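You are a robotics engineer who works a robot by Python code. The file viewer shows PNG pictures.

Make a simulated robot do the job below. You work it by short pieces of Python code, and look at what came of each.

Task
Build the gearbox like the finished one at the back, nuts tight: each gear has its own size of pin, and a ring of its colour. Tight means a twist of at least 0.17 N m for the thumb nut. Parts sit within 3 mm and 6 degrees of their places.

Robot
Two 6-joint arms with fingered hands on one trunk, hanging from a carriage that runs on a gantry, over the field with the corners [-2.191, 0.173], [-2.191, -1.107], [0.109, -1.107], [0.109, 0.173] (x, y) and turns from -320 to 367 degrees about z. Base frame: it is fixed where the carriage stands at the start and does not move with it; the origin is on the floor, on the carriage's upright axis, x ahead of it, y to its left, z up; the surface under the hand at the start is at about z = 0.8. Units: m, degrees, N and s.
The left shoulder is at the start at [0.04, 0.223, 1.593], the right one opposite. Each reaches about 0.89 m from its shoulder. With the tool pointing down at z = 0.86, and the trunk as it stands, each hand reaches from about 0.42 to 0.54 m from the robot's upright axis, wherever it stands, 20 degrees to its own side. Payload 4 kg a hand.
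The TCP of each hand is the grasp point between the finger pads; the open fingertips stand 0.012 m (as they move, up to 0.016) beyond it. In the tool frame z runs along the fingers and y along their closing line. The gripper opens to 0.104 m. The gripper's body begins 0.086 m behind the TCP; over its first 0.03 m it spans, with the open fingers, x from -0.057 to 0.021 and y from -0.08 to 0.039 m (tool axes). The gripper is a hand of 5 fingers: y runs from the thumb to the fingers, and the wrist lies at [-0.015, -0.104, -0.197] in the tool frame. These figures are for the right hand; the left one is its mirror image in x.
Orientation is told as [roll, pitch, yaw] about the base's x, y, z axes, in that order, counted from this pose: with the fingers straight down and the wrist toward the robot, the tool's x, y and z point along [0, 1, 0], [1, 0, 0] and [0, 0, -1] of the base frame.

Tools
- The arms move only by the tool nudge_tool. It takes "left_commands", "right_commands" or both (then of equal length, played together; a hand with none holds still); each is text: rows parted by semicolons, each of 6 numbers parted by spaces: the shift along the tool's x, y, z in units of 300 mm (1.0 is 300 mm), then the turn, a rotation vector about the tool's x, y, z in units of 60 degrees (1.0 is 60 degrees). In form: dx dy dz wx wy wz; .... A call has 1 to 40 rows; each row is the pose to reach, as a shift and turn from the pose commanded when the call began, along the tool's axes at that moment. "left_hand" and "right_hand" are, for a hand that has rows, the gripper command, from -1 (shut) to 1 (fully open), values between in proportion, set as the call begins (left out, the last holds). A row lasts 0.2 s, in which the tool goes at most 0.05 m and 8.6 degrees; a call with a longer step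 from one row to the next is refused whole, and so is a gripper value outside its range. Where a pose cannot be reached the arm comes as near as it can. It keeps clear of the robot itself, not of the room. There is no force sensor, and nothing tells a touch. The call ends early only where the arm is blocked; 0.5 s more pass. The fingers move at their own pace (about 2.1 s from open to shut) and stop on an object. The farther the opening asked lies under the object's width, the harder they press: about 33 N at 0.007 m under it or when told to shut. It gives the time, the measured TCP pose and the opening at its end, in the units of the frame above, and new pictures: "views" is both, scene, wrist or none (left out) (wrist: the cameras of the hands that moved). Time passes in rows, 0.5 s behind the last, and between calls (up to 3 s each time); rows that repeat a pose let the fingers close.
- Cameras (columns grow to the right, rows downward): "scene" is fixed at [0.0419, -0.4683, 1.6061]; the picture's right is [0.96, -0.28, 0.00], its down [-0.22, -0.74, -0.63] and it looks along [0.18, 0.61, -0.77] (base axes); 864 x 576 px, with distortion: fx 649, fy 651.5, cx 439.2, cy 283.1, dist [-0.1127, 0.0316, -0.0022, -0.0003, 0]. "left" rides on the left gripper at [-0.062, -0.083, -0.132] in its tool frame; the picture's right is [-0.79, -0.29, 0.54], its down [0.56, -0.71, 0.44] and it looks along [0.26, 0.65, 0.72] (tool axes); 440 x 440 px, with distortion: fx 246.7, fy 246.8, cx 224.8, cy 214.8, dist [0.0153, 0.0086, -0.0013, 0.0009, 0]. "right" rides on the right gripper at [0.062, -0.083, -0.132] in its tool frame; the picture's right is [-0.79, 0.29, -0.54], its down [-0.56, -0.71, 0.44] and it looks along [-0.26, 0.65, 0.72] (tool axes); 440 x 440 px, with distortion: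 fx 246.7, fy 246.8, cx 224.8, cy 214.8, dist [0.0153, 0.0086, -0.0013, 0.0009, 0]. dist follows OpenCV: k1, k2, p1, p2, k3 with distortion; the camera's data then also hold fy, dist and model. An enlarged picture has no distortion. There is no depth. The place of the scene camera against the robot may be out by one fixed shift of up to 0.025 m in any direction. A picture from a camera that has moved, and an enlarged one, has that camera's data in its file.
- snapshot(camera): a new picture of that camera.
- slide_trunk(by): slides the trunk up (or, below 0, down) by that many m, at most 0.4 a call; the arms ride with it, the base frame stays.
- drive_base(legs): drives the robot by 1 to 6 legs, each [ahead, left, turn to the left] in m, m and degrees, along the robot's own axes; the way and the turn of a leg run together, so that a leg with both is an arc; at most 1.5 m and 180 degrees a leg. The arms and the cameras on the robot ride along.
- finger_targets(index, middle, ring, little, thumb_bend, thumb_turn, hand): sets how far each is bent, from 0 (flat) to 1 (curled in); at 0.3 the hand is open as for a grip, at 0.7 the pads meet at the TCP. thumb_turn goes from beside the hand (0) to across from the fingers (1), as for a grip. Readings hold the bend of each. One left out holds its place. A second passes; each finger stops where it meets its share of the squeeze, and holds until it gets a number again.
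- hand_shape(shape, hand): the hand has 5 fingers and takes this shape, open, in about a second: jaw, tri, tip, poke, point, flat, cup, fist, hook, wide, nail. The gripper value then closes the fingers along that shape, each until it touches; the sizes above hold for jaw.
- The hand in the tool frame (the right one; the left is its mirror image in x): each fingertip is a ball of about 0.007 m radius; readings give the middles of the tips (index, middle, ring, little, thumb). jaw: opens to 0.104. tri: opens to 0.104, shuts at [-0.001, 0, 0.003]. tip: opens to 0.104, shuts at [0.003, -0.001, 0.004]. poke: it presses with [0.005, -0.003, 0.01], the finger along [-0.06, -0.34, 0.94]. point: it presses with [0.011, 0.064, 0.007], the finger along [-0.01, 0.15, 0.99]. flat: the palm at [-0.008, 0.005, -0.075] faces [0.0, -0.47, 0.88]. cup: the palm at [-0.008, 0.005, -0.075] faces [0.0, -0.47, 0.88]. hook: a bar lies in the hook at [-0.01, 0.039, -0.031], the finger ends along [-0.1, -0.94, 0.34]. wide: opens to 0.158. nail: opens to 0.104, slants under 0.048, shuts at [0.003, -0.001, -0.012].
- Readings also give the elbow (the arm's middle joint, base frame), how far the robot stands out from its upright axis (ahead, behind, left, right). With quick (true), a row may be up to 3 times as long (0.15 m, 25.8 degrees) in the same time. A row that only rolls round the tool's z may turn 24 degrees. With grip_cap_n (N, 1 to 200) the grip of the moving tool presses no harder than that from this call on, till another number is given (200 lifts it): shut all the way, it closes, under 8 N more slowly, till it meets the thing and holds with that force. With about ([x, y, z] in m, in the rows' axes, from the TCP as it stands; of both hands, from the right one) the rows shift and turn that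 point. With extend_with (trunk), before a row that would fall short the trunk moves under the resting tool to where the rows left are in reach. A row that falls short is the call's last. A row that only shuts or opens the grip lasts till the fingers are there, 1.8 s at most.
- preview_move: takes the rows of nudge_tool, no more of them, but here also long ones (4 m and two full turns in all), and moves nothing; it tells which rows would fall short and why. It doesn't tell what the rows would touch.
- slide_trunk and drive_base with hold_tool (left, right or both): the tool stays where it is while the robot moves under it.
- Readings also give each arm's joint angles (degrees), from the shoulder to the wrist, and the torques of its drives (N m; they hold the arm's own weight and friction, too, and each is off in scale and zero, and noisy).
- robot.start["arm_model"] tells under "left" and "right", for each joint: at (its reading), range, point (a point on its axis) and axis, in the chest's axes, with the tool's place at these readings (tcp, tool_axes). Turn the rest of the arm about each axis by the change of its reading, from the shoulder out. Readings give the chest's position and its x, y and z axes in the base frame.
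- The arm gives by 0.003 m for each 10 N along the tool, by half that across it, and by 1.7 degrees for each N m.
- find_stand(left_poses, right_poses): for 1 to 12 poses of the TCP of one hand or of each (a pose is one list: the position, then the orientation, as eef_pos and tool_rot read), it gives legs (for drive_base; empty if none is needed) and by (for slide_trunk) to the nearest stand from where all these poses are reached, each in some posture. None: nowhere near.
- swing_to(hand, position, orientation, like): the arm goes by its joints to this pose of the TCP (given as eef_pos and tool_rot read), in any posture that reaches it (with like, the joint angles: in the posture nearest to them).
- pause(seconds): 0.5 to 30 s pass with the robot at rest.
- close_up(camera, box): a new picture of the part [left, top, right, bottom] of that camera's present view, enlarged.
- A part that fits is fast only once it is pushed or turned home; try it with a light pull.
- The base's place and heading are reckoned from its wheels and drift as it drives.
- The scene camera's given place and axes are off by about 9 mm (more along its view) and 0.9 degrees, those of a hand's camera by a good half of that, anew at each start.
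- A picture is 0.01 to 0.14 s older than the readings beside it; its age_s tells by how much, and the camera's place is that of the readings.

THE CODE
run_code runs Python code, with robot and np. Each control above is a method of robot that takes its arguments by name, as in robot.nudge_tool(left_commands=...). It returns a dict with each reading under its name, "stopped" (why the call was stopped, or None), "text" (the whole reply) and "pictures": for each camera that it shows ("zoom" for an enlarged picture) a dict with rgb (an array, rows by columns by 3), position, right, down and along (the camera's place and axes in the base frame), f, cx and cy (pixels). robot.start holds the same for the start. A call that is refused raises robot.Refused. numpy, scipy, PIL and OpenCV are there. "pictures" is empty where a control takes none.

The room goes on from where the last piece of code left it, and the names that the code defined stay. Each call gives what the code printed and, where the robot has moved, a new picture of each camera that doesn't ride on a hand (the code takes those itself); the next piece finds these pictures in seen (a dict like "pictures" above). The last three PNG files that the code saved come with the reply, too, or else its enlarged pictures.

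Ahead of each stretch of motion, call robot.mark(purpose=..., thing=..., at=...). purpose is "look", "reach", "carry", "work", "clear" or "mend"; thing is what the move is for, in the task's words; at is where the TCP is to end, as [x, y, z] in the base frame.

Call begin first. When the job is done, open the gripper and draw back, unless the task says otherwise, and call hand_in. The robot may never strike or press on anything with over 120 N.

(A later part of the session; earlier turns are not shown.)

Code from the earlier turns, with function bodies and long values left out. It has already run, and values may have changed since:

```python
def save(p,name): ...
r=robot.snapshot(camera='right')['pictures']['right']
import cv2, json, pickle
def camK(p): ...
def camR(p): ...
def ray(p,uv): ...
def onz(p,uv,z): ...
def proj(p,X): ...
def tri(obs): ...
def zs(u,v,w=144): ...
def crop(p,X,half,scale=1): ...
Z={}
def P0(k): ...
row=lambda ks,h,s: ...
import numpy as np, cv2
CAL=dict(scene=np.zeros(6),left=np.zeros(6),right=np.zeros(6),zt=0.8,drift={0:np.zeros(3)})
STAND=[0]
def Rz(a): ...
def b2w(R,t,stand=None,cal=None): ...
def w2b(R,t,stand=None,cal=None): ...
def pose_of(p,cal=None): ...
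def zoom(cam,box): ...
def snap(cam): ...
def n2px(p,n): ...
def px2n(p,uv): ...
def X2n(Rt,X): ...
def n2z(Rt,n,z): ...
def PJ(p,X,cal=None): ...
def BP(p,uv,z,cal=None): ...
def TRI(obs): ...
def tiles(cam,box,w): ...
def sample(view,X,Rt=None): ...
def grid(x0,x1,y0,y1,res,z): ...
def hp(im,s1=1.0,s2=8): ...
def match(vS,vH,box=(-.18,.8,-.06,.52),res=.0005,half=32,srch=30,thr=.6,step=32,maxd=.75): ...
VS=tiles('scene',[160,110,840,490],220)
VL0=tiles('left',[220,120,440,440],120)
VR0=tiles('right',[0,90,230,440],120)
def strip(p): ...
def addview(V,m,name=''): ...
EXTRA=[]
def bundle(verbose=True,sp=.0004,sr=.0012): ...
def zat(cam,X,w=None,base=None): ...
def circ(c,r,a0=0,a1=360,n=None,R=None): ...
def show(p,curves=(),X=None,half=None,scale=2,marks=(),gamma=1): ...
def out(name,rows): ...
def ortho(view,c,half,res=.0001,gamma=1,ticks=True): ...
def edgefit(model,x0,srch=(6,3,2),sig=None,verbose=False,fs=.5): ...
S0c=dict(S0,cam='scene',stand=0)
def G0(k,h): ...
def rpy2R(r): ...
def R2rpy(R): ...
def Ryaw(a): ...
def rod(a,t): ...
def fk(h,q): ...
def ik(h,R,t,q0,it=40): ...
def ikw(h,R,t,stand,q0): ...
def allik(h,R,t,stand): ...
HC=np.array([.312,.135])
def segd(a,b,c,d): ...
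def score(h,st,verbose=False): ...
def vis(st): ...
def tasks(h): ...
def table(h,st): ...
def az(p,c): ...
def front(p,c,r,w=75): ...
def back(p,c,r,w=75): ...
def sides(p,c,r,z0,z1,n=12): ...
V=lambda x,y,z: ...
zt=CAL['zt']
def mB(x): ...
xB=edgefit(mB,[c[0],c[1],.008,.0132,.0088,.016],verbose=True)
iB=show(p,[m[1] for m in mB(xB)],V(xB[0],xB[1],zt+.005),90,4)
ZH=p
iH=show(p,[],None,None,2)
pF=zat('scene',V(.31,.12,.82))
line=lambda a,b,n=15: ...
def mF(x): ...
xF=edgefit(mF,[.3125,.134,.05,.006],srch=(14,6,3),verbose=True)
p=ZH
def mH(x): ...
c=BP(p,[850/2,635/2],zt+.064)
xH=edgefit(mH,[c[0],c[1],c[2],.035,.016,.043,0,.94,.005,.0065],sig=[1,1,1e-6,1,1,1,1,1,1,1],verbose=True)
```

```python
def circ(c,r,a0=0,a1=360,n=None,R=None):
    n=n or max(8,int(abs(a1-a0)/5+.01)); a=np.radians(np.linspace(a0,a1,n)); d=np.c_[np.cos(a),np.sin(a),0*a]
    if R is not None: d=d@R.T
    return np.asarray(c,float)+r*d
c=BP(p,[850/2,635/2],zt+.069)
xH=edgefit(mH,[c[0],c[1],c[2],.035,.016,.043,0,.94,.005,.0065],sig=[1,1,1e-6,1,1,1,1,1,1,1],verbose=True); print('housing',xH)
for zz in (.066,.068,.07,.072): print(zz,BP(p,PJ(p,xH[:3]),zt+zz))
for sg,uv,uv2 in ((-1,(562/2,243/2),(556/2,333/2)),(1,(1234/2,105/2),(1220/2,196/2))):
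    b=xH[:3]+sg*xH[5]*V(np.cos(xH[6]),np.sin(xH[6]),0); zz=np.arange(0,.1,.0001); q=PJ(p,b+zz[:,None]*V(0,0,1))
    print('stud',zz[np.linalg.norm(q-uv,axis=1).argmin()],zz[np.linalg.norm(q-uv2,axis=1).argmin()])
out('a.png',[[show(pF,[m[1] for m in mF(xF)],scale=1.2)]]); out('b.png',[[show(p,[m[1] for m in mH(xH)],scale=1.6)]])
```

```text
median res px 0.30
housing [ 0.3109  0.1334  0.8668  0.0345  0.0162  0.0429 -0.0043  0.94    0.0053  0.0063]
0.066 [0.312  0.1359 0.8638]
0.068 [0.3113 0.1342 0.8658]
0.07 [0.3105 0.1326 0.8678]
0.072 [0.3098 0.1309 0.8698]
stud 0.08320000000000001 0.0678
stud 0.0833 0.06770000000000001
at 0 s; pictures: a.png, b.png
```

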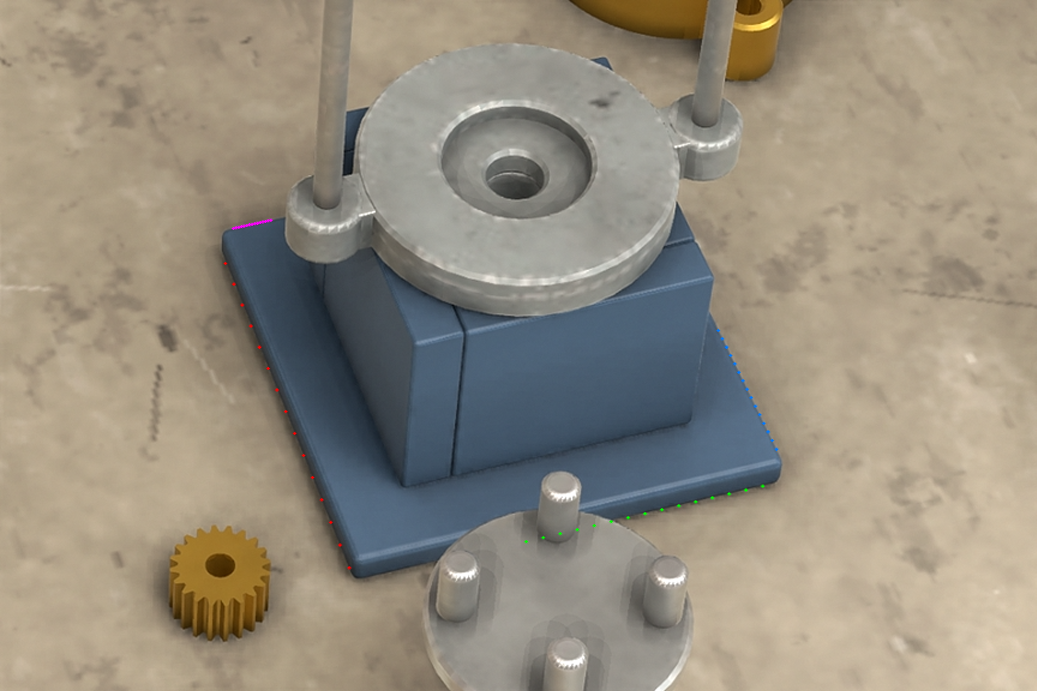

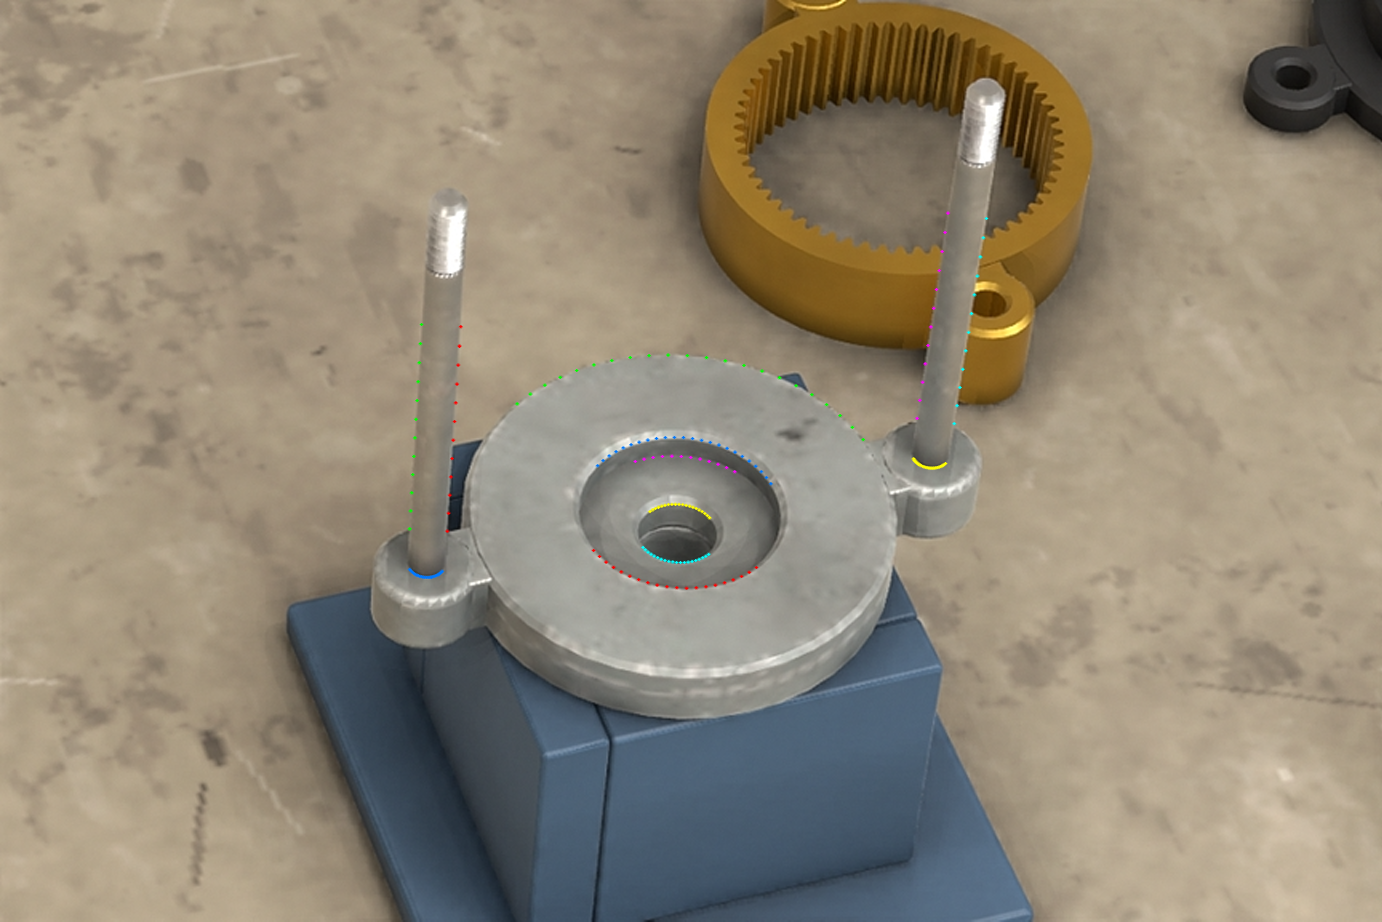

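```python
HC=np.array([.3105,.1326])
def tab2(st,items):
    print(st,'vis %.2f'%vis(st))
    for n,t,ys in items:
        s=''
        for y in ys:
            q,e,mg,sv,P=ikw('left',Ryaw(y),t,st,[10,20,80,0,-50,0])
            s+=' %d:%s'%(y,'--' if e>1e-4 else '%d/%d/%d'%(mg,sv*1000,q[4]))
        print('  ',n,s)
IT=[('H',[*HC,.88],[-125,-110,-90,-60,-30,0,30,60,75,90]),('Hup',[*HC,.99],[-125,-110,-90,-60,-30,0,30,60,75,90]),('bear',[.489,-.032,.81],[-110,-90,-60,-30,0]),('cO',[.283,.025,.85],[-120,-90,-60,-30]),('K',[.66,.18,.82],[-95,35,50,63]),
    ('C',[.52,.255,.81],[-90,-70,70,90]),('n2',[.62,-.035,.81],[-60,-30,0,30]),('n1',[.577,.032,.81],[-60,-30,0,30]),('g3',[-.05,.04,.81],[-150,-120,-90,-60]),('w1',[0,.185,.81],[-150,-120,-90,-60]),('k2',[.073,.085,.81],[-120,-90,-60]),('mot',[.055,-.02,.85],[-120,-90,-60]),
    ('NA',[HC[0]-.043,HC[1],.96],[-140,-120,-60,0,60,90]),('NB',[HC[0]+.043,HC[1],.96],[-140,-120,-60,0,60,90])]
for st in ([0,-.15,-12,1.43],[-.03,-.17,-12,1.40],[-.05,-.15,-15,1.39],[-.05,-.15,-15,1.5]): tab2(st,IT)
for y in (-60,-30,0,30):
    print(y,[(np.round(r[0]).astype(int).tolist(),int(r[2]),np.round(r[4][2],2)) for r in allik('right',Ryaw(y),[.33,-.36,1.13],[0,0,0,1.5937])])
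for uv in ((400,400),(340,365),(430,380)): print([BP(VR0[0] if 0 else dict(r,cam='right',stand=0),uv,z) for z in (0,.45,.8)])
```

```text
[0, -0.15, -12, 1.43] vis 0.02
   H  -125:18/98/-96 -110:33/94/-81 -90:30/87/-62 -60:24/82/-41 -30:21/103/-36 0:23/111/-41 30:24/107/-53 60:17/118/-70 75:15/126/-80 90:15/133/-91
   Hup  -125:18/49/-82 -110:16/28/-56 -90:-- -60:-- -30:-- 0:4/47/-57 30:6/76/-72 60:12/92/-85 75:11/97/-94 90:9/102/-105
   bear  -110:25/83/-89 -90:29/106/-79 -60:26/124/-63 -30:20/123/-49 0:12/93/-41
   cO  -120:14/110/-100 -90:28/106/-78 -60:24/104/-59 -30:21/118/-46
   K  -95:-- 35:31/53/-37 50:21/35/-42 63:--
   C  -90:-- -70:33/26/-71 70:37/107/-64 90:36/92/-74
   n2  -60:28/48/-54 -30:23/90/-42 0:18/75/-36 30:14/65/-45
   n1  -60:35/82/-61 -30:30/106/-47 0:23/98/-40 30:19/90/-48
   g3  -150:9/111/-88 -120:3/110/-71 -90:-- -60:--
   w1  -150:8/104/-79 -120:2/94/-56 -90:-- -60:--
   k2  -120:16/104/-77 -90:8/93/-52 -60:2/72/-31
   mot  -120:10/90/-91 -90:7/96/-68 -60:0/99/-46
   NA  -140:17/60/-97 -120:15/42/-68 -60:-- 0:7/57/-47 60:10/96/-75 90:9/103/-97
   NB  -140:1/86/-113 -120:21/77/-93 -60:16/37/-32 0:12/72/-58 60:17/108/-85 90:10/121/-104
[-0.03, -0.17, -12, 1.4] vis 0.05
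   H  -125:18/91/-96 -110:33/84/-81 -90:30/74/-60 -60:24/69/-36 -30:21/80/-35 0:21/93/-46 30:24/113/-61 60:22/119/-78 75:20/124/-87 90:17/129/-97
   Hup  -125:21/42/-81 -110:20/8/-45 -90:-- -60:-- -30:-- 0:4/6/-54 30:3/59/-81 60:10/83/-96 75:10/91/-104 90:0/96/-114
   bear  -110:22/79/-92 -90:31/103/-83 -60:30/126/-67 -30:23/129/-54 0:16/109/-48
   cO  -120:12/105/-102 -90:25/99/-78 -60:21/97/-60 -30:20/109/-51
   K  -95:-- 35:26/43/-37 50:10/15/-39 63:--
   C  -90:-- -70:-- 70:40/106/-67 90:38/87/-76
   n2  -60:30/37/-56 -30:26/88/-46 0:20/85/-40 30:16/69/-47
   n1  -60:37/76/-64 -30:33/107/-51 0:26/110/-45 30:21/97/-51
   g3  -150:9/94/-95 -120:2/97/-74 -90:-- -60:--
   w1  -150:6/86/-77 -120:-- -90:-- -60:--
   k2  -120:15/91/-75 -90:7/85/-49 -60:0/72/-29
   mot  -120:12/76/-96 -90:7/83/-71 -60:0/92/-49
   NA  -140:18/51/-93 -120:17/22/-58 -60:-- 0:5/29/-49 60:10/87/-86 90:8/97/-106
   NB  -140:-- -120:20/72/-94 -60:10/8/11 0:11/51/-60 60:20/101/-93 90:3/115/-111
[-0.05, -0.15, -15, 1.39] vis 0.08
   H  -125:20/87/-94 -110:32/79/-78 -90:28/68/-57 -60:22/65/-34 -30:20/74/-37 0:20/91/-50 30:22/111/-64 60:21/118/-81 75:20/123/-91 90:13/128/-101
   Hup  -125:20/36/-75 -110:-- -90:-- -60:-- -30:-- 0:2/10/-59 30:3/59/-86 60:10/83/-99 75:6/90/-108 90:--
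   bear  -110:22/78/-92 -90:32/103/-82 -60:31/126/-66 -30:24/130/-54 0:16/111/-50
   cO  -120:13/104/-101 -90:24/96/-78 -60:20/95/-61 -30:19/107/-53
   K  -95:-- 35:27/44/-40 50:10/15/-41 63:--
   C  -90:-- -70:27/14/-73 70:41/107/-70 90:35/88/-79
   n2  -60:32/34/-56 -30:27/86/-46 0:21/85/-41 30:18/67/-49
   n1  -60:39/77/-63 -30:34/107/-51 0:27/112/-46 30:22/100/-54
   g3  -150:10/90/-97 -120:2/93/-76 -90:-- -60:--
   w1  -150:5/82/-77 -120:-- -90:-- -60:--
   k2  -120:15/87/-76 -90:6/85/-49 -60:0/80/-31
   mot  -120:11/73/-99 -90:8/80/-74 -60:1/91/-52
   NA  -140:18/47/-89 -120:16/7/-45 -60:-- 0:3/31/-55 60:10/86/-90 90:4/96/-110
   NB  -140:1/82/-113 -120:23/68/-91 -60:-- 0:9/49/-63 60:17/100/-97 90:0/114/-114
[-0.05, -0.15, -15, 1.5] vis 0.06
   H  -125:20/108/-94 -110:31/111/-83 -90:47/111/-67 -60:38/87/-45 -30:33/92/-33 0:33/96/-33 30:28/97/-46 60:22/120/-65 75:21/132/-75 90:21/141/-85
   Hup  -125:20/87/-94 -110:32/79/-78 -90:28/68/-57 -60:22/65/-34 -30:20/74/-37 0:20/91/-50 30:22/111/-64 60:21/118/-81 75:20/123/-91 90:13/128/-101
   bear  -110:-- -90:-- -60:29/68/-49 -30:24/85/-33 0:19/54/-26
   cO  -120:23/133/-91 -90:37/123/-71 -60:34/108/-51 -30:25/109/-37
   K  -95:-- 35:-- 50:-- 63:--
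   C  -90:-- -70:-- 70:-- 90:--
   n2  -60:-- -30:-- 0:-- 30:--
   n1  -60:-- -30:-- 0:19/18/-14 30:--
   g3  -150:17/135/-82 -120:15/122/-67 -90:10/92/-46 -60:6/54/-26
   w1  -150:22/132/-79 -120:17/105/-61 -90:12/71/-42 -60:8/40/-25
   k2  -120:28/124/-73 -90:21/96/-52 -60:15/65/-31
   mot  -120:17/119/-83 -90:18/113/-61 -60:12/97/-40
   NA  -140:11/93/-103 -120:30/87/-84 -60:19/75/-33 0:20/99/-41 60:19/118/-74 90:18/130/-95
   NB  -140:2/101/-112 -120:18/102/-96 -60:32/87/-47 0:29/118/-49 60:24/129/-79 90:16/143/-98
-60 [([-18, 0, 120, -31, -83, 58], 23, array([-0.04, -0.22,  1.26]))]
-30 [([-26, 13, 127, -11, -71, 39], 17, array([-0.08, -0.3 ,  1.28]))]
0 [([-33, 33, 128, 13, -57, 24], 15, array([-0.09, -0.41,  1.33]))]
30 [([-35, 52, 126, 43, -43, -3], 17, array([-0.06, -0.49,  1.4 ])), ([-33, 66, 106, -105, 30, 154], 17, array([-0.01, -0.54,  1.46]))]
[array([ 1.1183, -2.0673,  0.    ]), array([ 0.8967, -1.2425,  0.45  ]), array([ 0.7243, -0.6009,  0.8   ])]
[array([ 1.1064, -1.4516,  0.    ]), array([ 0.8893, -0.8614,  0.45  ]), array([ 0.7204, -0.4024,  0.8   ])]
[array([ 1.4097, -2.5436,  0.    ]), array([ 1.077 , -1.5372,  0.45  ]), array([ 0.8183, -0.7545,  0.8   ])]
at 0 s; pictures: none, as the robot has not moved
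```

```python
qp=np.array([-18,8,108,153.6,68,-161.9]); Rp,tp,_,Pp=fk('right',qp); tp=tp+[0,0,1.5937]; print(tp,R2rpy(Rp),Pp[[2,4]]+[0,0,1.5937])
# fingertip pictures of the start pose, kept for calibration
TIP0=dict(scene=zat('scene',V(.62,.03,1.045),170),rd=robot.start)
robot.mark(purpose='clear',thing='gearbox',at=tp.tolist())
res=robot.swing_to(hand='right',position=tp.tolist(),orientation=R2rpy(Rp).tolist(),like=[qp[0],qp[1],0,*qp[2:]])
print(res['text'])
pRef=zat('scene',V(.47,.39,.91),216); save(pRef,'a.png')
pRef2=zat('scene',V(.47,.39,.96)); save(pRef2,'b.png')
```

```text
[ 0.3293 -0.3068  1.0018] [-25.958    5.2028 -18.6493] [[-0.0365 -0.2708  1.2603]
 [ 0.2699 -0.2098  1.1944]]
time: 2.3
left_eef_pos: [0.4064, 0.409, 1.168]
left_tool_rot: [0.1, -0.1, -0.1]
left_gripper_width: 0.1036
left_shape: jaw
left_bend: [0.3, 0.3, 0.3, 0.3, 0.3, 0.98]
left_fingertips: [[-0.0106, 0.0585, 0.0027], [0.0095, 0.0589, 0.0042], [0.0314, 0.0591, -0.0005], [0.0553, 0.055, -0.0178], [0.0001, -0.0584, 0.0025]]
left_joint angles: [-19.7, 44.2, 0.0, 121.7, 26.3, -59.7, 25.1]
left_joint torques: [4.78, 10.07, -0.39, 5.0, -1.4, 0.61, -0.12]
left_elbow: [-0.0097, 0.4619, 1.3496]
right_eef_pos: [0.3278, -0.3065, 1.0023]
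right_tool_rot: [-25.9, 5.2, -18.4]
right_gripper_width: 0.1035
right_shape: jaw
right_bend: [0.3, 0.3, 0.3, 0.3, 0.3, 0.98]
right_fingertips: [[0.0113, 0.0589, 0.0029], [-0.0098, 0.0592, 0.0037], [-0.0305, 0.0587, 0.0007], [-0.0554, 0.0546, -0.0183], [-0.0004, -0.0594, 0.0016]]
right_joint angles: [-18.2, 8.1, 0.0, 108.2, 153.7, 67.8, -161.9]
right_joint torques: [3.56, 1.29, 0.0, 5.02, -0.08, -0.61, 0.04]
right_elbow: [-0.0367, -0.2711, 1.2582]
trunk travel left (down, up): [-0.766, 0.034]
robot x, y, heading: [0.0003, 0.0015, 0.0]
stands out: [0.482, 0.094, 0.542, 0.374]
chest position: [-0.0003, -0.0005, 1.5937]
chest axes: [[1.0, 0.0, 0.0], [0.0, 1.0, 0.0], [0.0, 0.0, 1.0]]
at 2 s; pictures: scene, a.png, b.png
```

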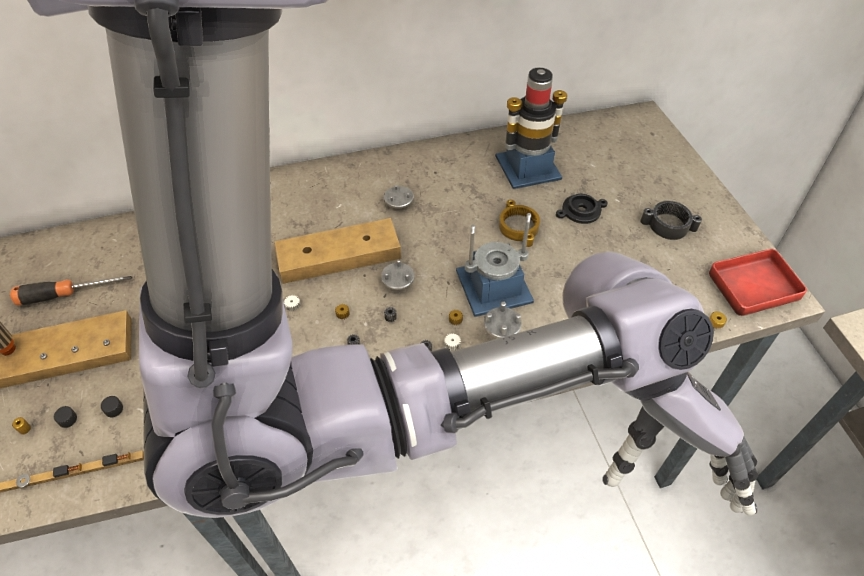

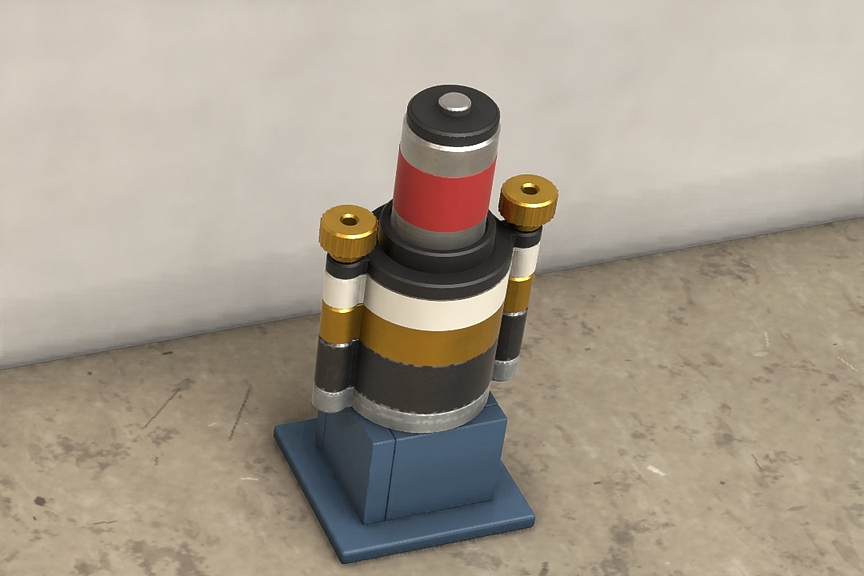

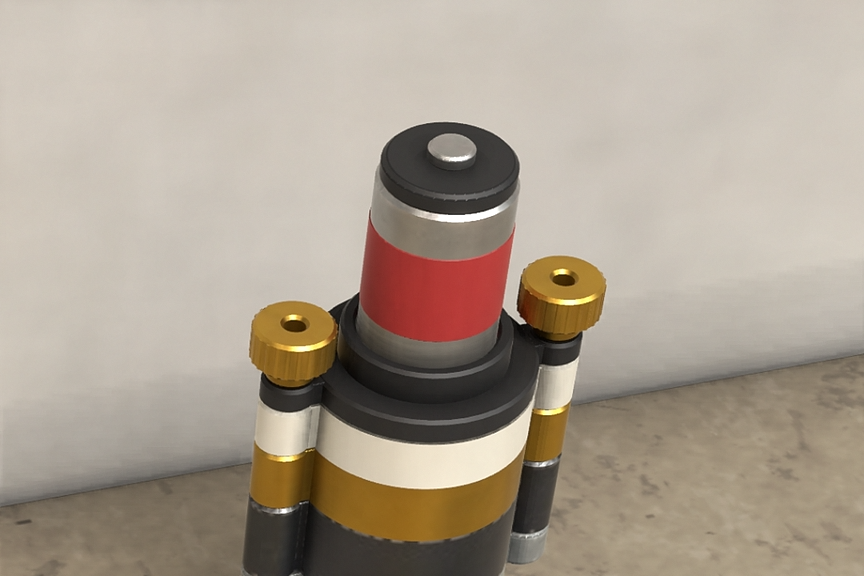

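```python
def toolW(rd,h='left',stand=None):
    return b2w(rpy2R(rd[h+'_tool_rot']),np.array(rd[h+'_eef_pos'],float),stand)
def tipsW(rd,h='left',stand=None):
    R,t=toolW(rd,h,stand); return np.array(rd[h+'_fingertips'])@R.T+t
def sph(p,c,r,d=None,w=180,n=24):
    t=pose_of(p)[1]; v=c-t; D=np.linalg.norm(v); v/=D
    e1=np.cross(v,[0,0,1.]) if d is None else d-v*(d@v); e1/=np.linalg.norm(e1); e2=np.cross(v,e1); a=np.radians(np.linspace(-w,w,n))
    return c-v*r*r/D+r*np.sqrt(1-r*r/D/D)*(np.outer(np.cos(a),e1)+np.outer(np.sin(a),e2))
TIP1=dict(scene=zat('scene',V(.33,-.31,1.0),190),rd=res)
out('a.png',[[show(T['scene'],[sph(T['scene'],c,.007) for c in tipsW(T['rd'],'right')],scale=1.5)] for T in (TIP0,TIP1)])
# reference heights
pR3=zat('scene',V(.47,.39,.885))
def mR(x):
    cx,cy,zh,a,b,c_,d=x; c=V(cx,cy,0); p=pR3
    L=[(p,front(p,c+[0,0,z],.0349,45)) for z in (zh,zh+a,zh+a+b,zh+a+b+c_)]+[(p,front(p,c+[0,0,zh+a+b+c_+d],.0342,40))]
    for sg in (-1,1): L+=[(p,sides(p,c+[sg*.043,0,0],.008,zh+.003,zh+.058)[0 if sg<0 else 1])]
    return L
def mF2(x):
    cx,cy=x;w=.0495;t=.0069;p=pRef
    return [(p,line(V(cx-.04,cy-w,zt),V(cx+w-.004,cy-w,zt))),(p,line(V(cx-w,cy-w+.004,zt),V(cx-w,cy+w-.004,zt))),(p,line(V(cx+w,cy-w+.004,zt+t),V(cx+w,cy-.01,zt+t)))]
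c=BP(pRef,[343,563],zt)+[.0495,.0495,0]; xF2=edgefit(mF2,c[:2],verbose=True); print('ref foot',xF2)
xR=edgefit(mR,[*xF2,zt+.0696,.026,.02,.016,.006],srch=(8,4,2),sig=[1e-6,1e-6,1,1,1,1,1],verbose=True); print(xR, xR[2]-zt)
def hgt(p,xy,uv):
    zz=np.arange(.78,1.1,.0001); q=PJ(p,np.c_[np.tile(xy,(len(zz),1)),zz]); d=np.linalg.norm(q-uv,axis=1); return round(zz[d.argmin()]-xR[2],4),round(d.min(),1)
print('motor boss top',hgt(pRef2,xF2,(452,147)),'nut tops',hgt(pRef2,xF2-[.043,0],(293,323)),hgt(pRef2,xF2+[.043,0],(563,277)))
out('b.png',[[show(pR3,[m[1] for m in mR(xR)],scale=1.6)]])
```

```text
median res px 0.26
ref foot [0.4713 0.3919]
median res px 0.16
[0.4713 0.3919 0.8671 0.0266 0.0202 0.0161 0.0064] 0.06933345700799953
motor boss top (np.float64(0.1403), np.float64(1.0)) nut tops (np.float64(0.0893), np.float64(0.9)) (np.float64(0.0891), np.float64(0.1))
at 2 s; pictures: a.png, b.png
```

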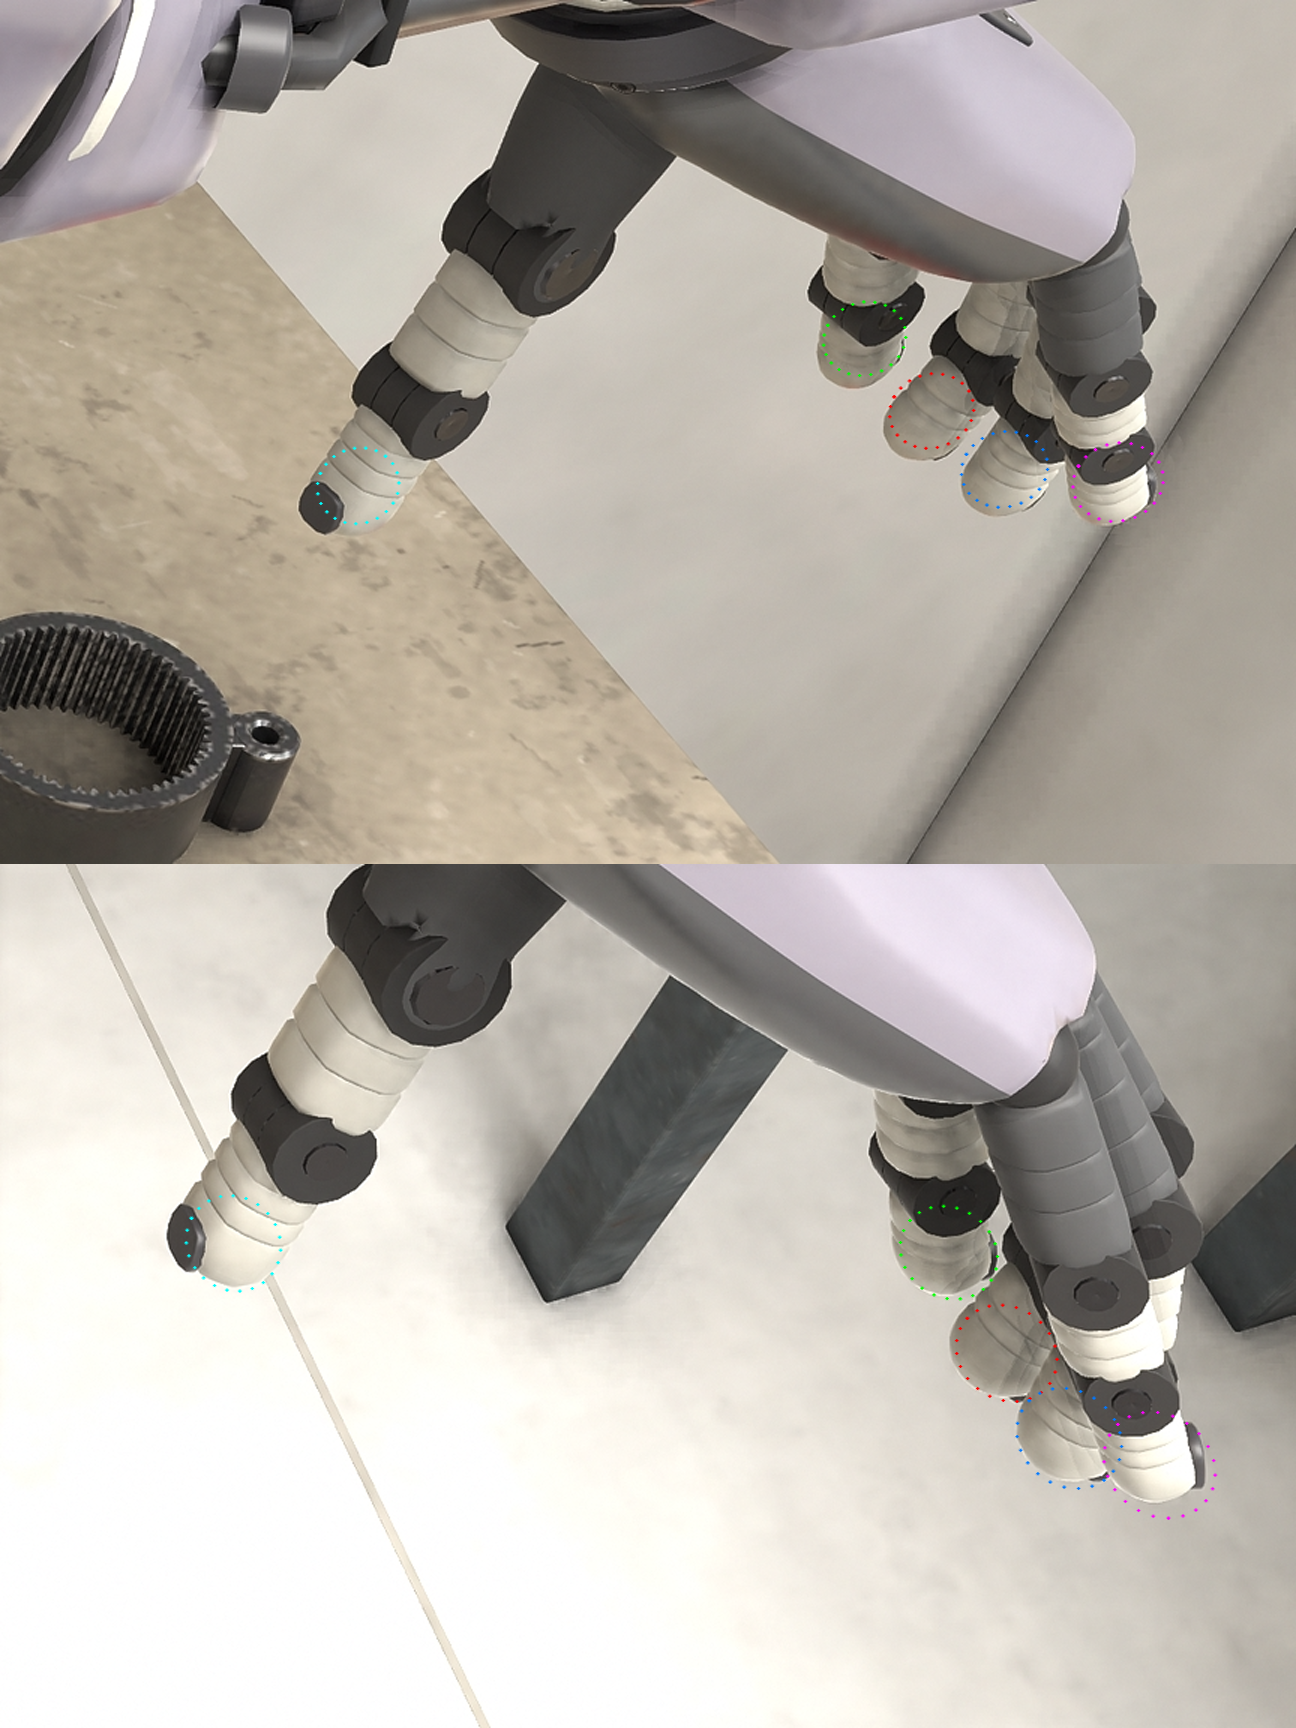

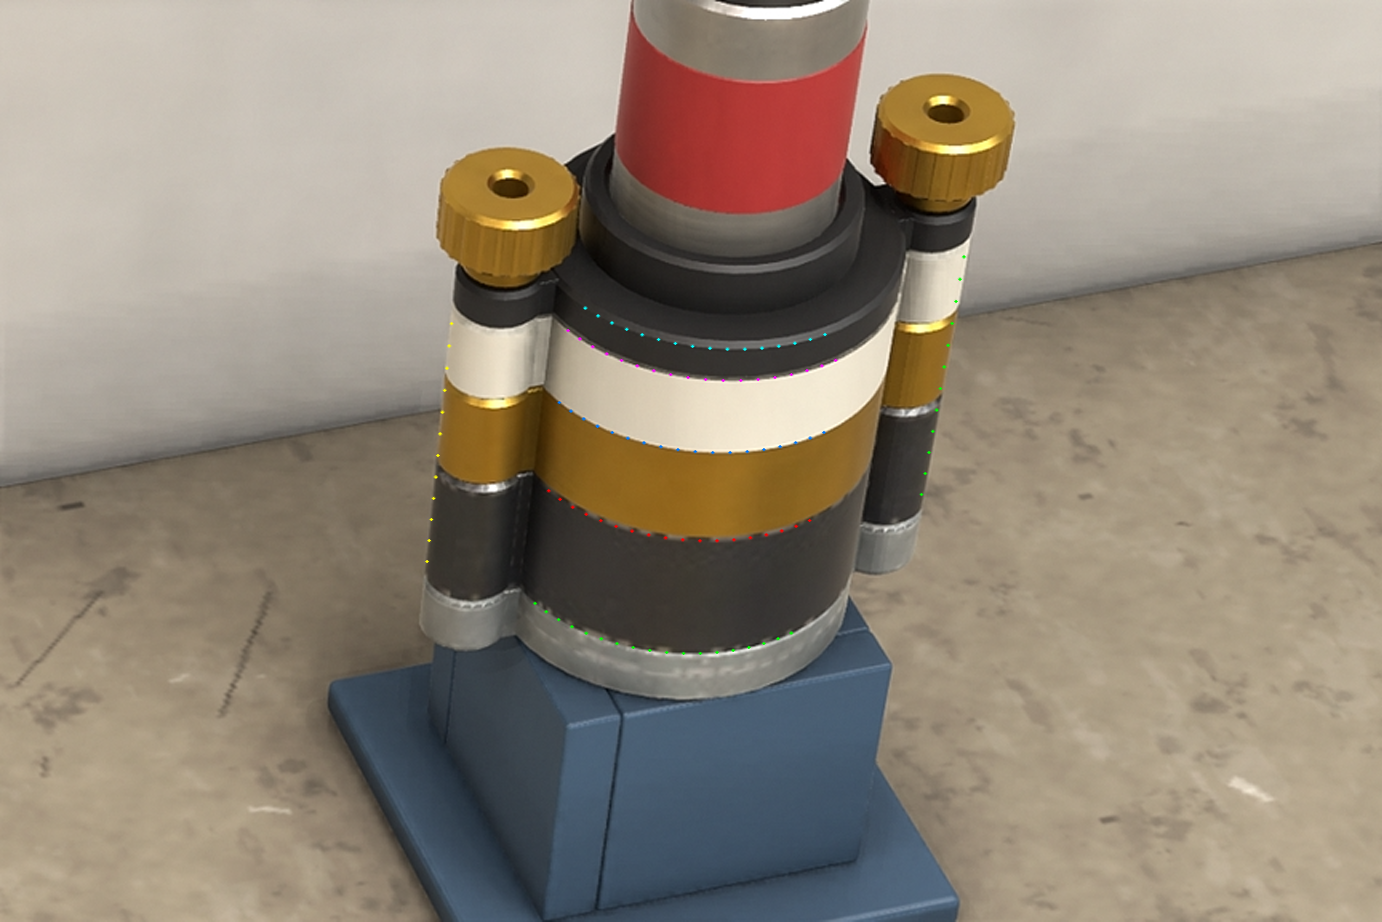

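```python
def fitball(p,c,adeg,w=70,r=.007,free=False,srch=(10,5,3)):
    """adeg: image direction (deg, 0=right,90=down) of the middle of the free arc"""
    R,t=pose_of(p); d=R@V(np.cos(np.radians(adeg)),np.sin(np.radians(adeg)),0)
    m=lambda x:[(p,sph(p,c+R[:,0]*x[0]+R[:,1]*x[1],x[2],d,w))]
    x=edgefit(m,[0,0,r],srch=srch,sig=[1,1,1 if free else 1e-6])
    c2=c+R[:,0]*x[0]+R[:,1]*x[1]; return X2n((R,t),c2),x,m(x)[0][1]
TOBS=[]
def addtip(p,rd,h,i,adeg,w=70,r=.007,sig=.0005):
    c=tipsW(rd,h,p['stand'] if p['cam']!='scene' else None)[i]; n,x,cv=fitball(p,c,adeg,w,r); xf=fitball(p,c,adeg,w,r,True)[1]
    print(p['cam'],h,i,np.round(x*1e3,2),np.round(xf*1e3,2))
    TOBS.append((strip(p),{k:rd[k] for k in (h+'_tool_rot',h+'_eef_pos',h+'_fingertips')},h,i,n,sig,STAND[0])); return cv
def etips(c):
    r=[]
    for p,rd,h,i,n,sig,st in TOBS:
        R,t=b2w(rpy2R(rd[h+'_tool_rot']),np.array(rd[h+'_eef_pos']),st,c); X=R@rd[h+'_fingertips'][i]+t; Rt=pose_of(p,c)
        r.append((X2n(Rt,X)-n)*np.linalg.norm(X-Rt[1])/sig)
    return np.concatenate(r)
EXTRA[:]=[etips]
ims=[]
cv=[addtip(TIP0['scene'],robot.start,'right',i,a,w) for i,a,w in ((0,110,70),(1,140,70),(2,140,60),(4,55,55))]; ims.append(show(TIP0['scene'],cv))
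cv=[addtip(TIP1['scene'],res,'right',i,a,w) for i,a,w in ((0,120,60),(1,150,50),(2,135,50),(4,55,55))]; ims.append(show(TIP1['scene'],cv))
pl=zat('left',tipsW(res)[:2].mean(0),74); pl2=zat('left',tipsW(res)[4],74)
cv=[addtip(pl,res,'left',i,a,w) for i,a,w in ((0,40,65),(1,45,75))]; i1=show(pl,cv,scale=2)
i2=show(pl2,[sph(pl2,tipsW(res)[4],.007)],scale=2)
out('a.png',[ims,[i1,i2]])
VSb=tiles('scene',[400,100,740,250],220)
VR1=tiles('right',[0,0,440,440],160)
```

```text
scene right 0 [-1.37  2.44  7.  ] [-1.49  2.81  6.69]
scene right 1 [-1.19  2.43  7.  ] [-1.41  2.55  6.81]
scene right 2 [-0.13  1.82  7.  ] [-0.67  2.25  6.46]
scene right 4 [0.89 1.31 7.  ] [-2.32 -2.69 11.74]
scene right 0 [-1.11 -0.83  7.  ] [-1.3  -0.54  6.7 ]
scene right 1 [-1.02 -0.79  7.  ] [-1.37 -0.64  6.67]
scene right 2 [-0.03 -0.97  7.  ] [ 0.08 -1.1   7.14]
scene right 4 [ 0.48 -0.78  7.  ] [-0.19 -2.48  8.61]
left left 0 [0.76 0.21 7.  ] [1.14 0.62 6.58]
left left 1 [ 0.15 -0.01  7.  ] [0.48 0.4  6.56]
at 2 s; pictures: none, as the robot has not moved
```

View /workdir/runs/start0/a.png

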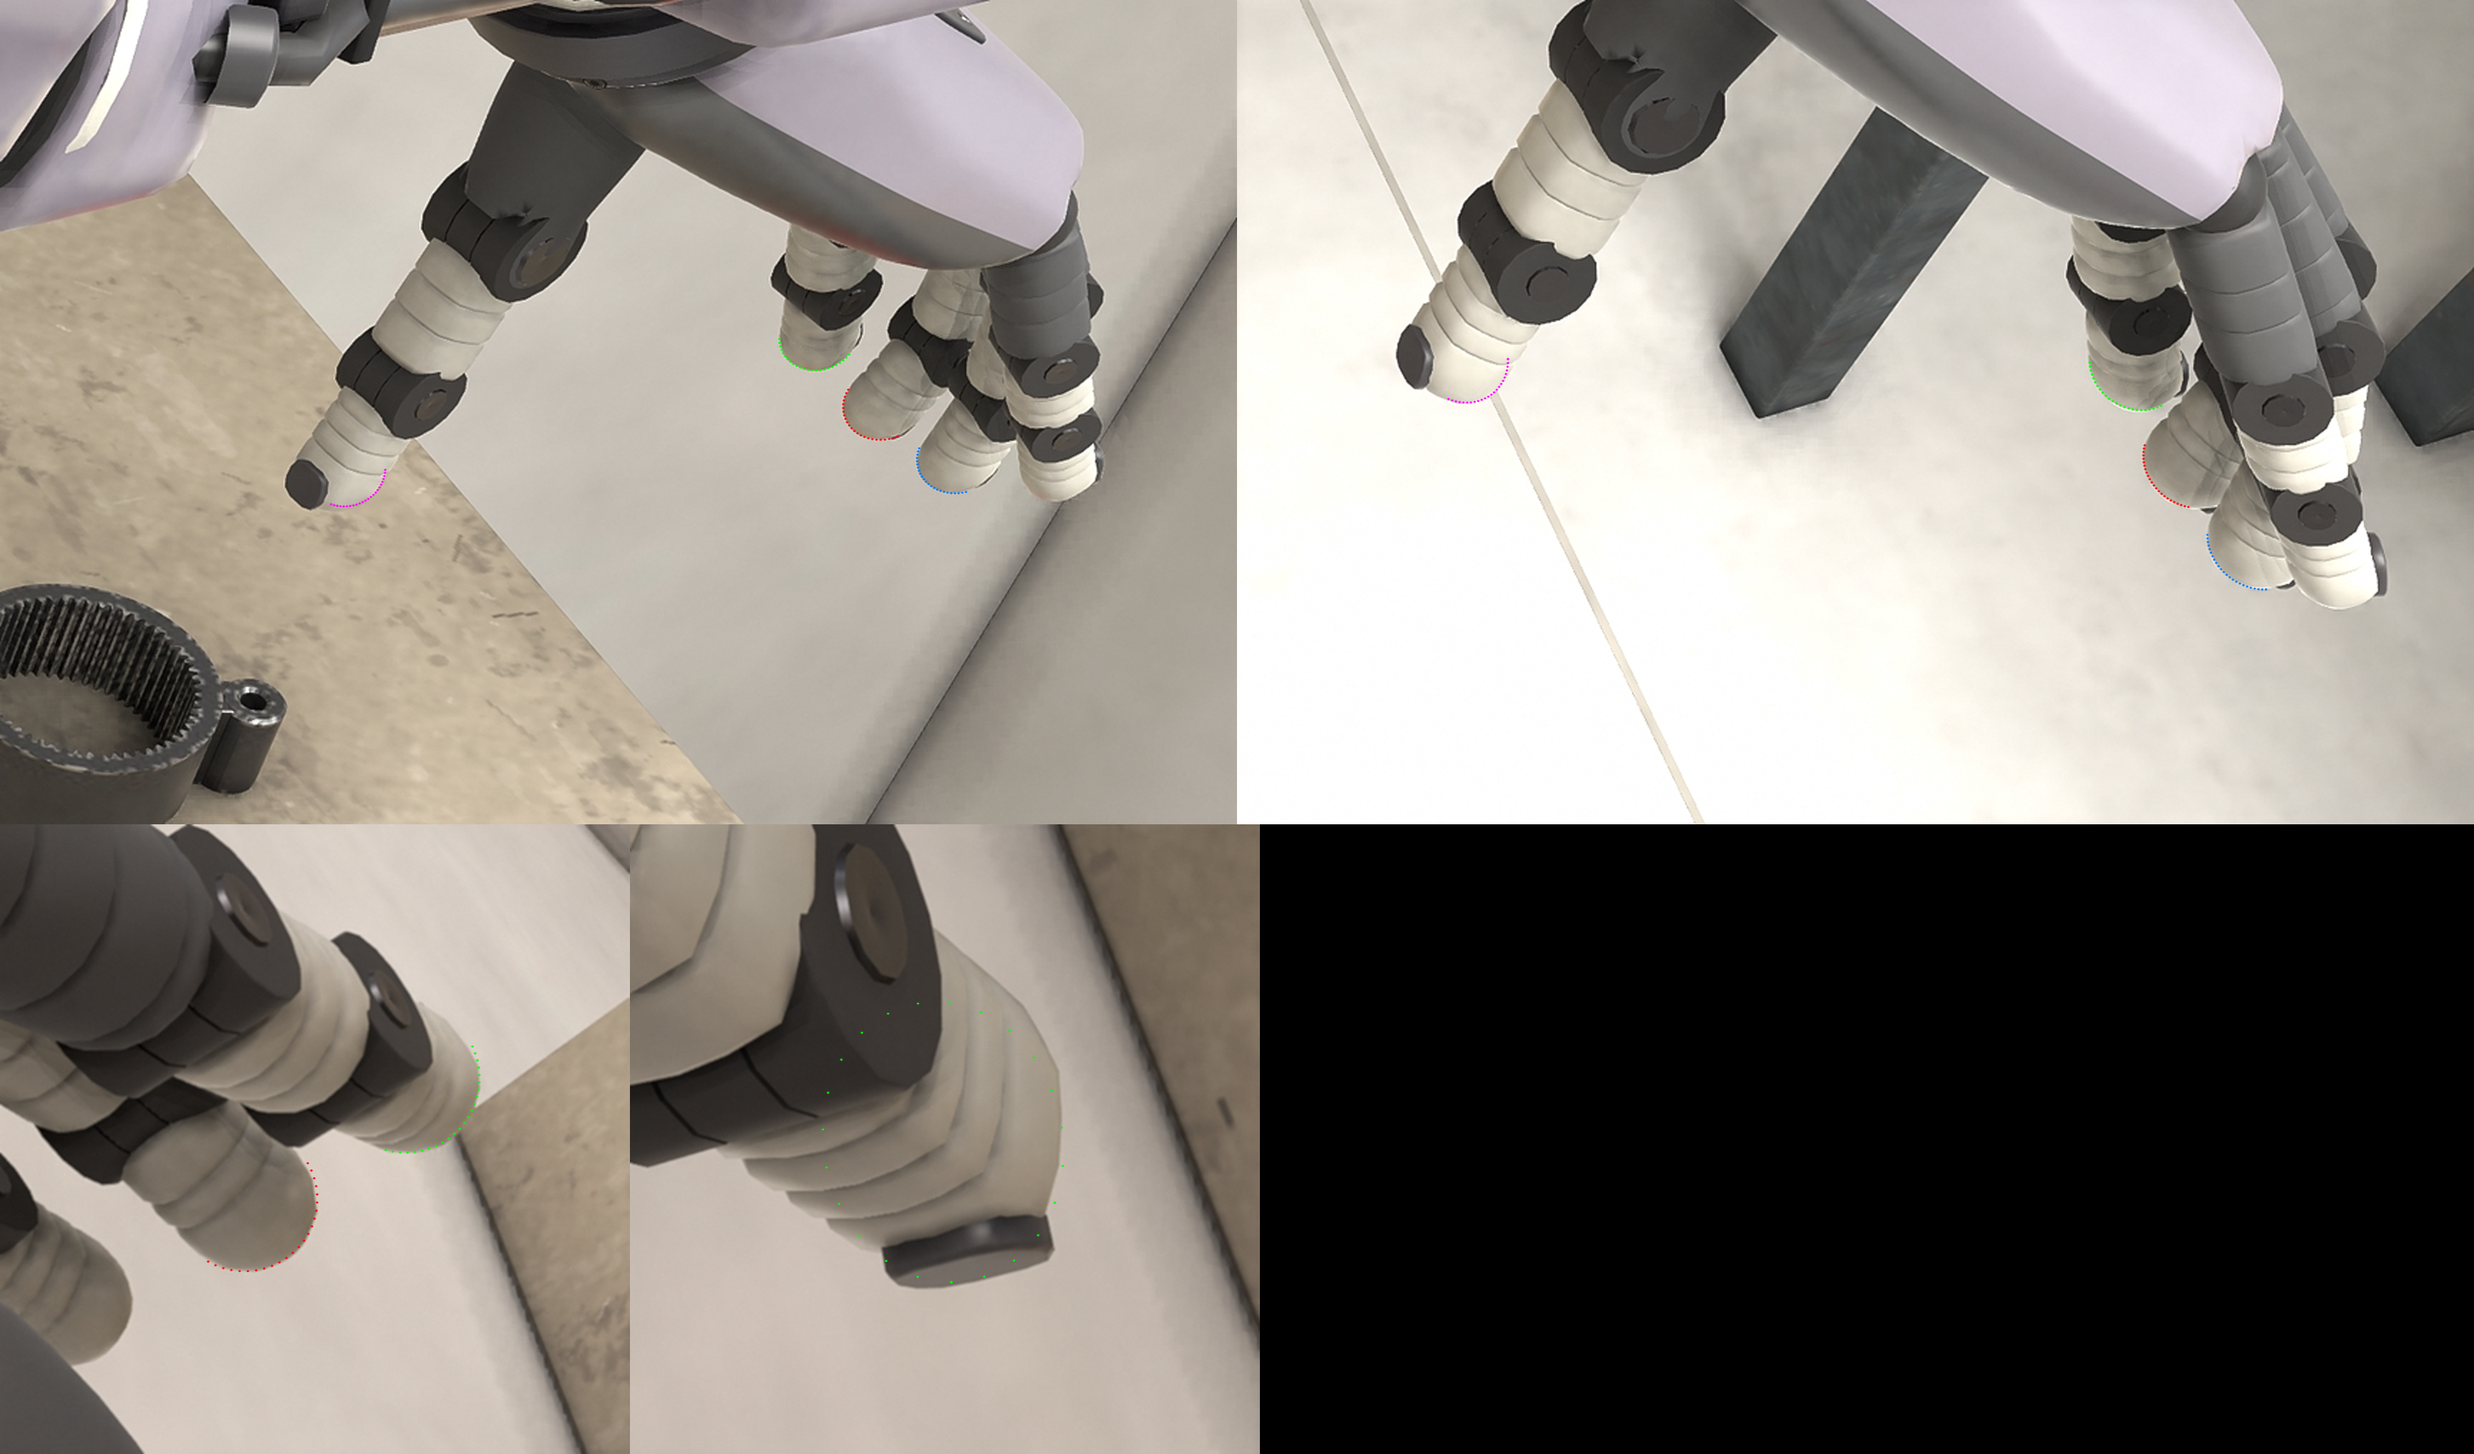

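```python
fM=2600.; n0=px2n(S0c,np.array([150.,100])); n1=px2n(S0c,np.array([845.,495]))
Wm,Hm=int((n1[0]-n0[0])*fM),int((n1[1]-n0[1])*fM)
MAP=dict(strip(VS[0]),f=fM,cx=-n0[0]*fM,cy=-n0[1]*fM); RS=pose_of(MAP)
gx,gy=np.meshgrid((np.arange(Wm)-MAP['cx'])/fM,(np.arange(Hm)-MAP['cy'])/fM); nn=np.stack([gx,gy],-1); XX=n2z(RS,nn,.8)
a,ma=sample(VS,XX); b,mb=sample(VSb,XX); uv=n2px(S0c,nn); use=mb&(uv[...,1]<235)
a[use]=b[use]; MAP['rgb']=a.round().astype(np.uint8); VS=[MAP]; del a,b,XX,nn
print(MAP['rgb'].shape)
VIEWS=[]
for V_,nm in ((VL0,'L0'),(VR0,'R0'),(VR1,'R1')):
    m,_,_=match(VS,V_,srch=14,thr=.8,maxd=.8); addview(V_,m,nm)
bundle(); print(np.round(etips(CAL)*.5,1))
pickle.dump(dict(CAL=CAL,VIEWS=VIEWS,TOBS=TOBS,MAP=MAP,Z=Z),open('state.pk','wb'))
```

```text
(1648, 2913, 3)
too few 0
scene [ -4.5   6.7 -17.1] [ 0.32  0.03 -0.33] sd [0.5 0.3 0.6] [0.01 0.03 0.03]
left [ 1.1 -1.2 -1.5] [-0.   -0.13 -0.1 ] sd [0.5 0.4 1. ] [0.07 0.08 0.07]
right [ 1.7 -0.1 -7.8] [-0.01 -0.01 -0.01] sd [0.8 0.7 0.8] [0.08 0.09 0.08]
zt 0.8010 sd 0.0009 drift {}
  L0 80 rms mm 0.03 own [-0.22 -0.1  -0.06] [ 0.01 -0.03 -0.  ]
  R0 80 rms mm 0.05 own [ 0.02 -0.   -0.07] [-0. -0. -0.]
[ 1.  -0.5  0.7 -0.6 -0.7  0.1 -1.   0.5  0.6  0.1  0.4 -0.1 -0.9  0.  -0.2 -0.  -0.2  0.1  0.7  0. ]
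at 2 s; pictures: none, as the robot has not moved
```

```python
robot.mark(purpose='reach',thing='bearing',at=[0.453,0.149,1.068])
res=robot.slide_trunk(by=-0.10); print(res['stopped'],res['chest position'],res['left_eef_pos'])
res=robot.drive_base(legs=[[-0.022,-0.154,-14]]); print(res['text'])
STAND[0]=1; CAL['drift'][1]=np.zeros(3)
```

```text
None [0.0004, -0.0007, 1.4957] [0.4063, 0.4104, 1.0689]
time: 5.7
left_eef_pos: [0.4532, 0.1502, 1.0661]
left_tool_rot: [0.0, 0.0, -14.0]
left_gripper_width: 0.1038
left_shape: jaw
left_bend: [0.3, 0.3, 0.3, 0.3, 0.3, 0.98]
left_fingertips: [[-0.0106, 0.0585, 0.0027], [0.0095, 0.0589, 0.0042], [0.0314, 0.0591, -0.0005], [0.0553, 0.055, -0.0178], [0.0001, -0.0584, 0.0025]]
left_joint angles: [-19.6, 43.7, 0.0, 121.4, 26.2, -59.7, 24.6]
left_joint torques: [4.07, 10.66, -0.41, 4.77, -1.38, 0.78, -0.07]
left_elbow: [0.0603, 0.3, 1.2492]
right_eef_pos: [0.2037, -0.5251, 0.9024]
right_tool_rot: [-25.9, 5.1, -32.6]
right_gripper_width: 0.1035
right_shape: jaw
right_bend: [0.3, 0.3, 0.3, 0.3, 0.3, 0.98]
right_fingertips: [[0.0113, 0.0589, 0.0029], [-0.0098, 0.0592, 0.0037], [-0.0305, 0.0587, 0.0007], [-0.0554, 0.0546, -0.0183], [-0.0004, -0.0594, 0.0016]]
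right_joint angles: [-18.0, 7.9, 0.0, 107.7, 153.5, 67.5, -161.9]
right_joint torques: [3.26, 2.09, 0.35, 5.32, -0.01, -0.46, 0.0]
right_elbow: [-0.1396, -0.4001, 1.161]
trunk travel left (down, up): [-0.669, 0.131]
robot x, y, heading: [-0.0416, -0.1446, -13.8]
stands out: [0.482, 0.094, 0.539, 0.374]
chest position: [-0.0408, -0.1469, 1.4963]
chest axes: [[0.9699, -0.2435, -0.0001], [0.2435, 0.9699, -0.0003], [0.0001, 0.0002, 1.0]]
at 6 s; pictures: scene
```

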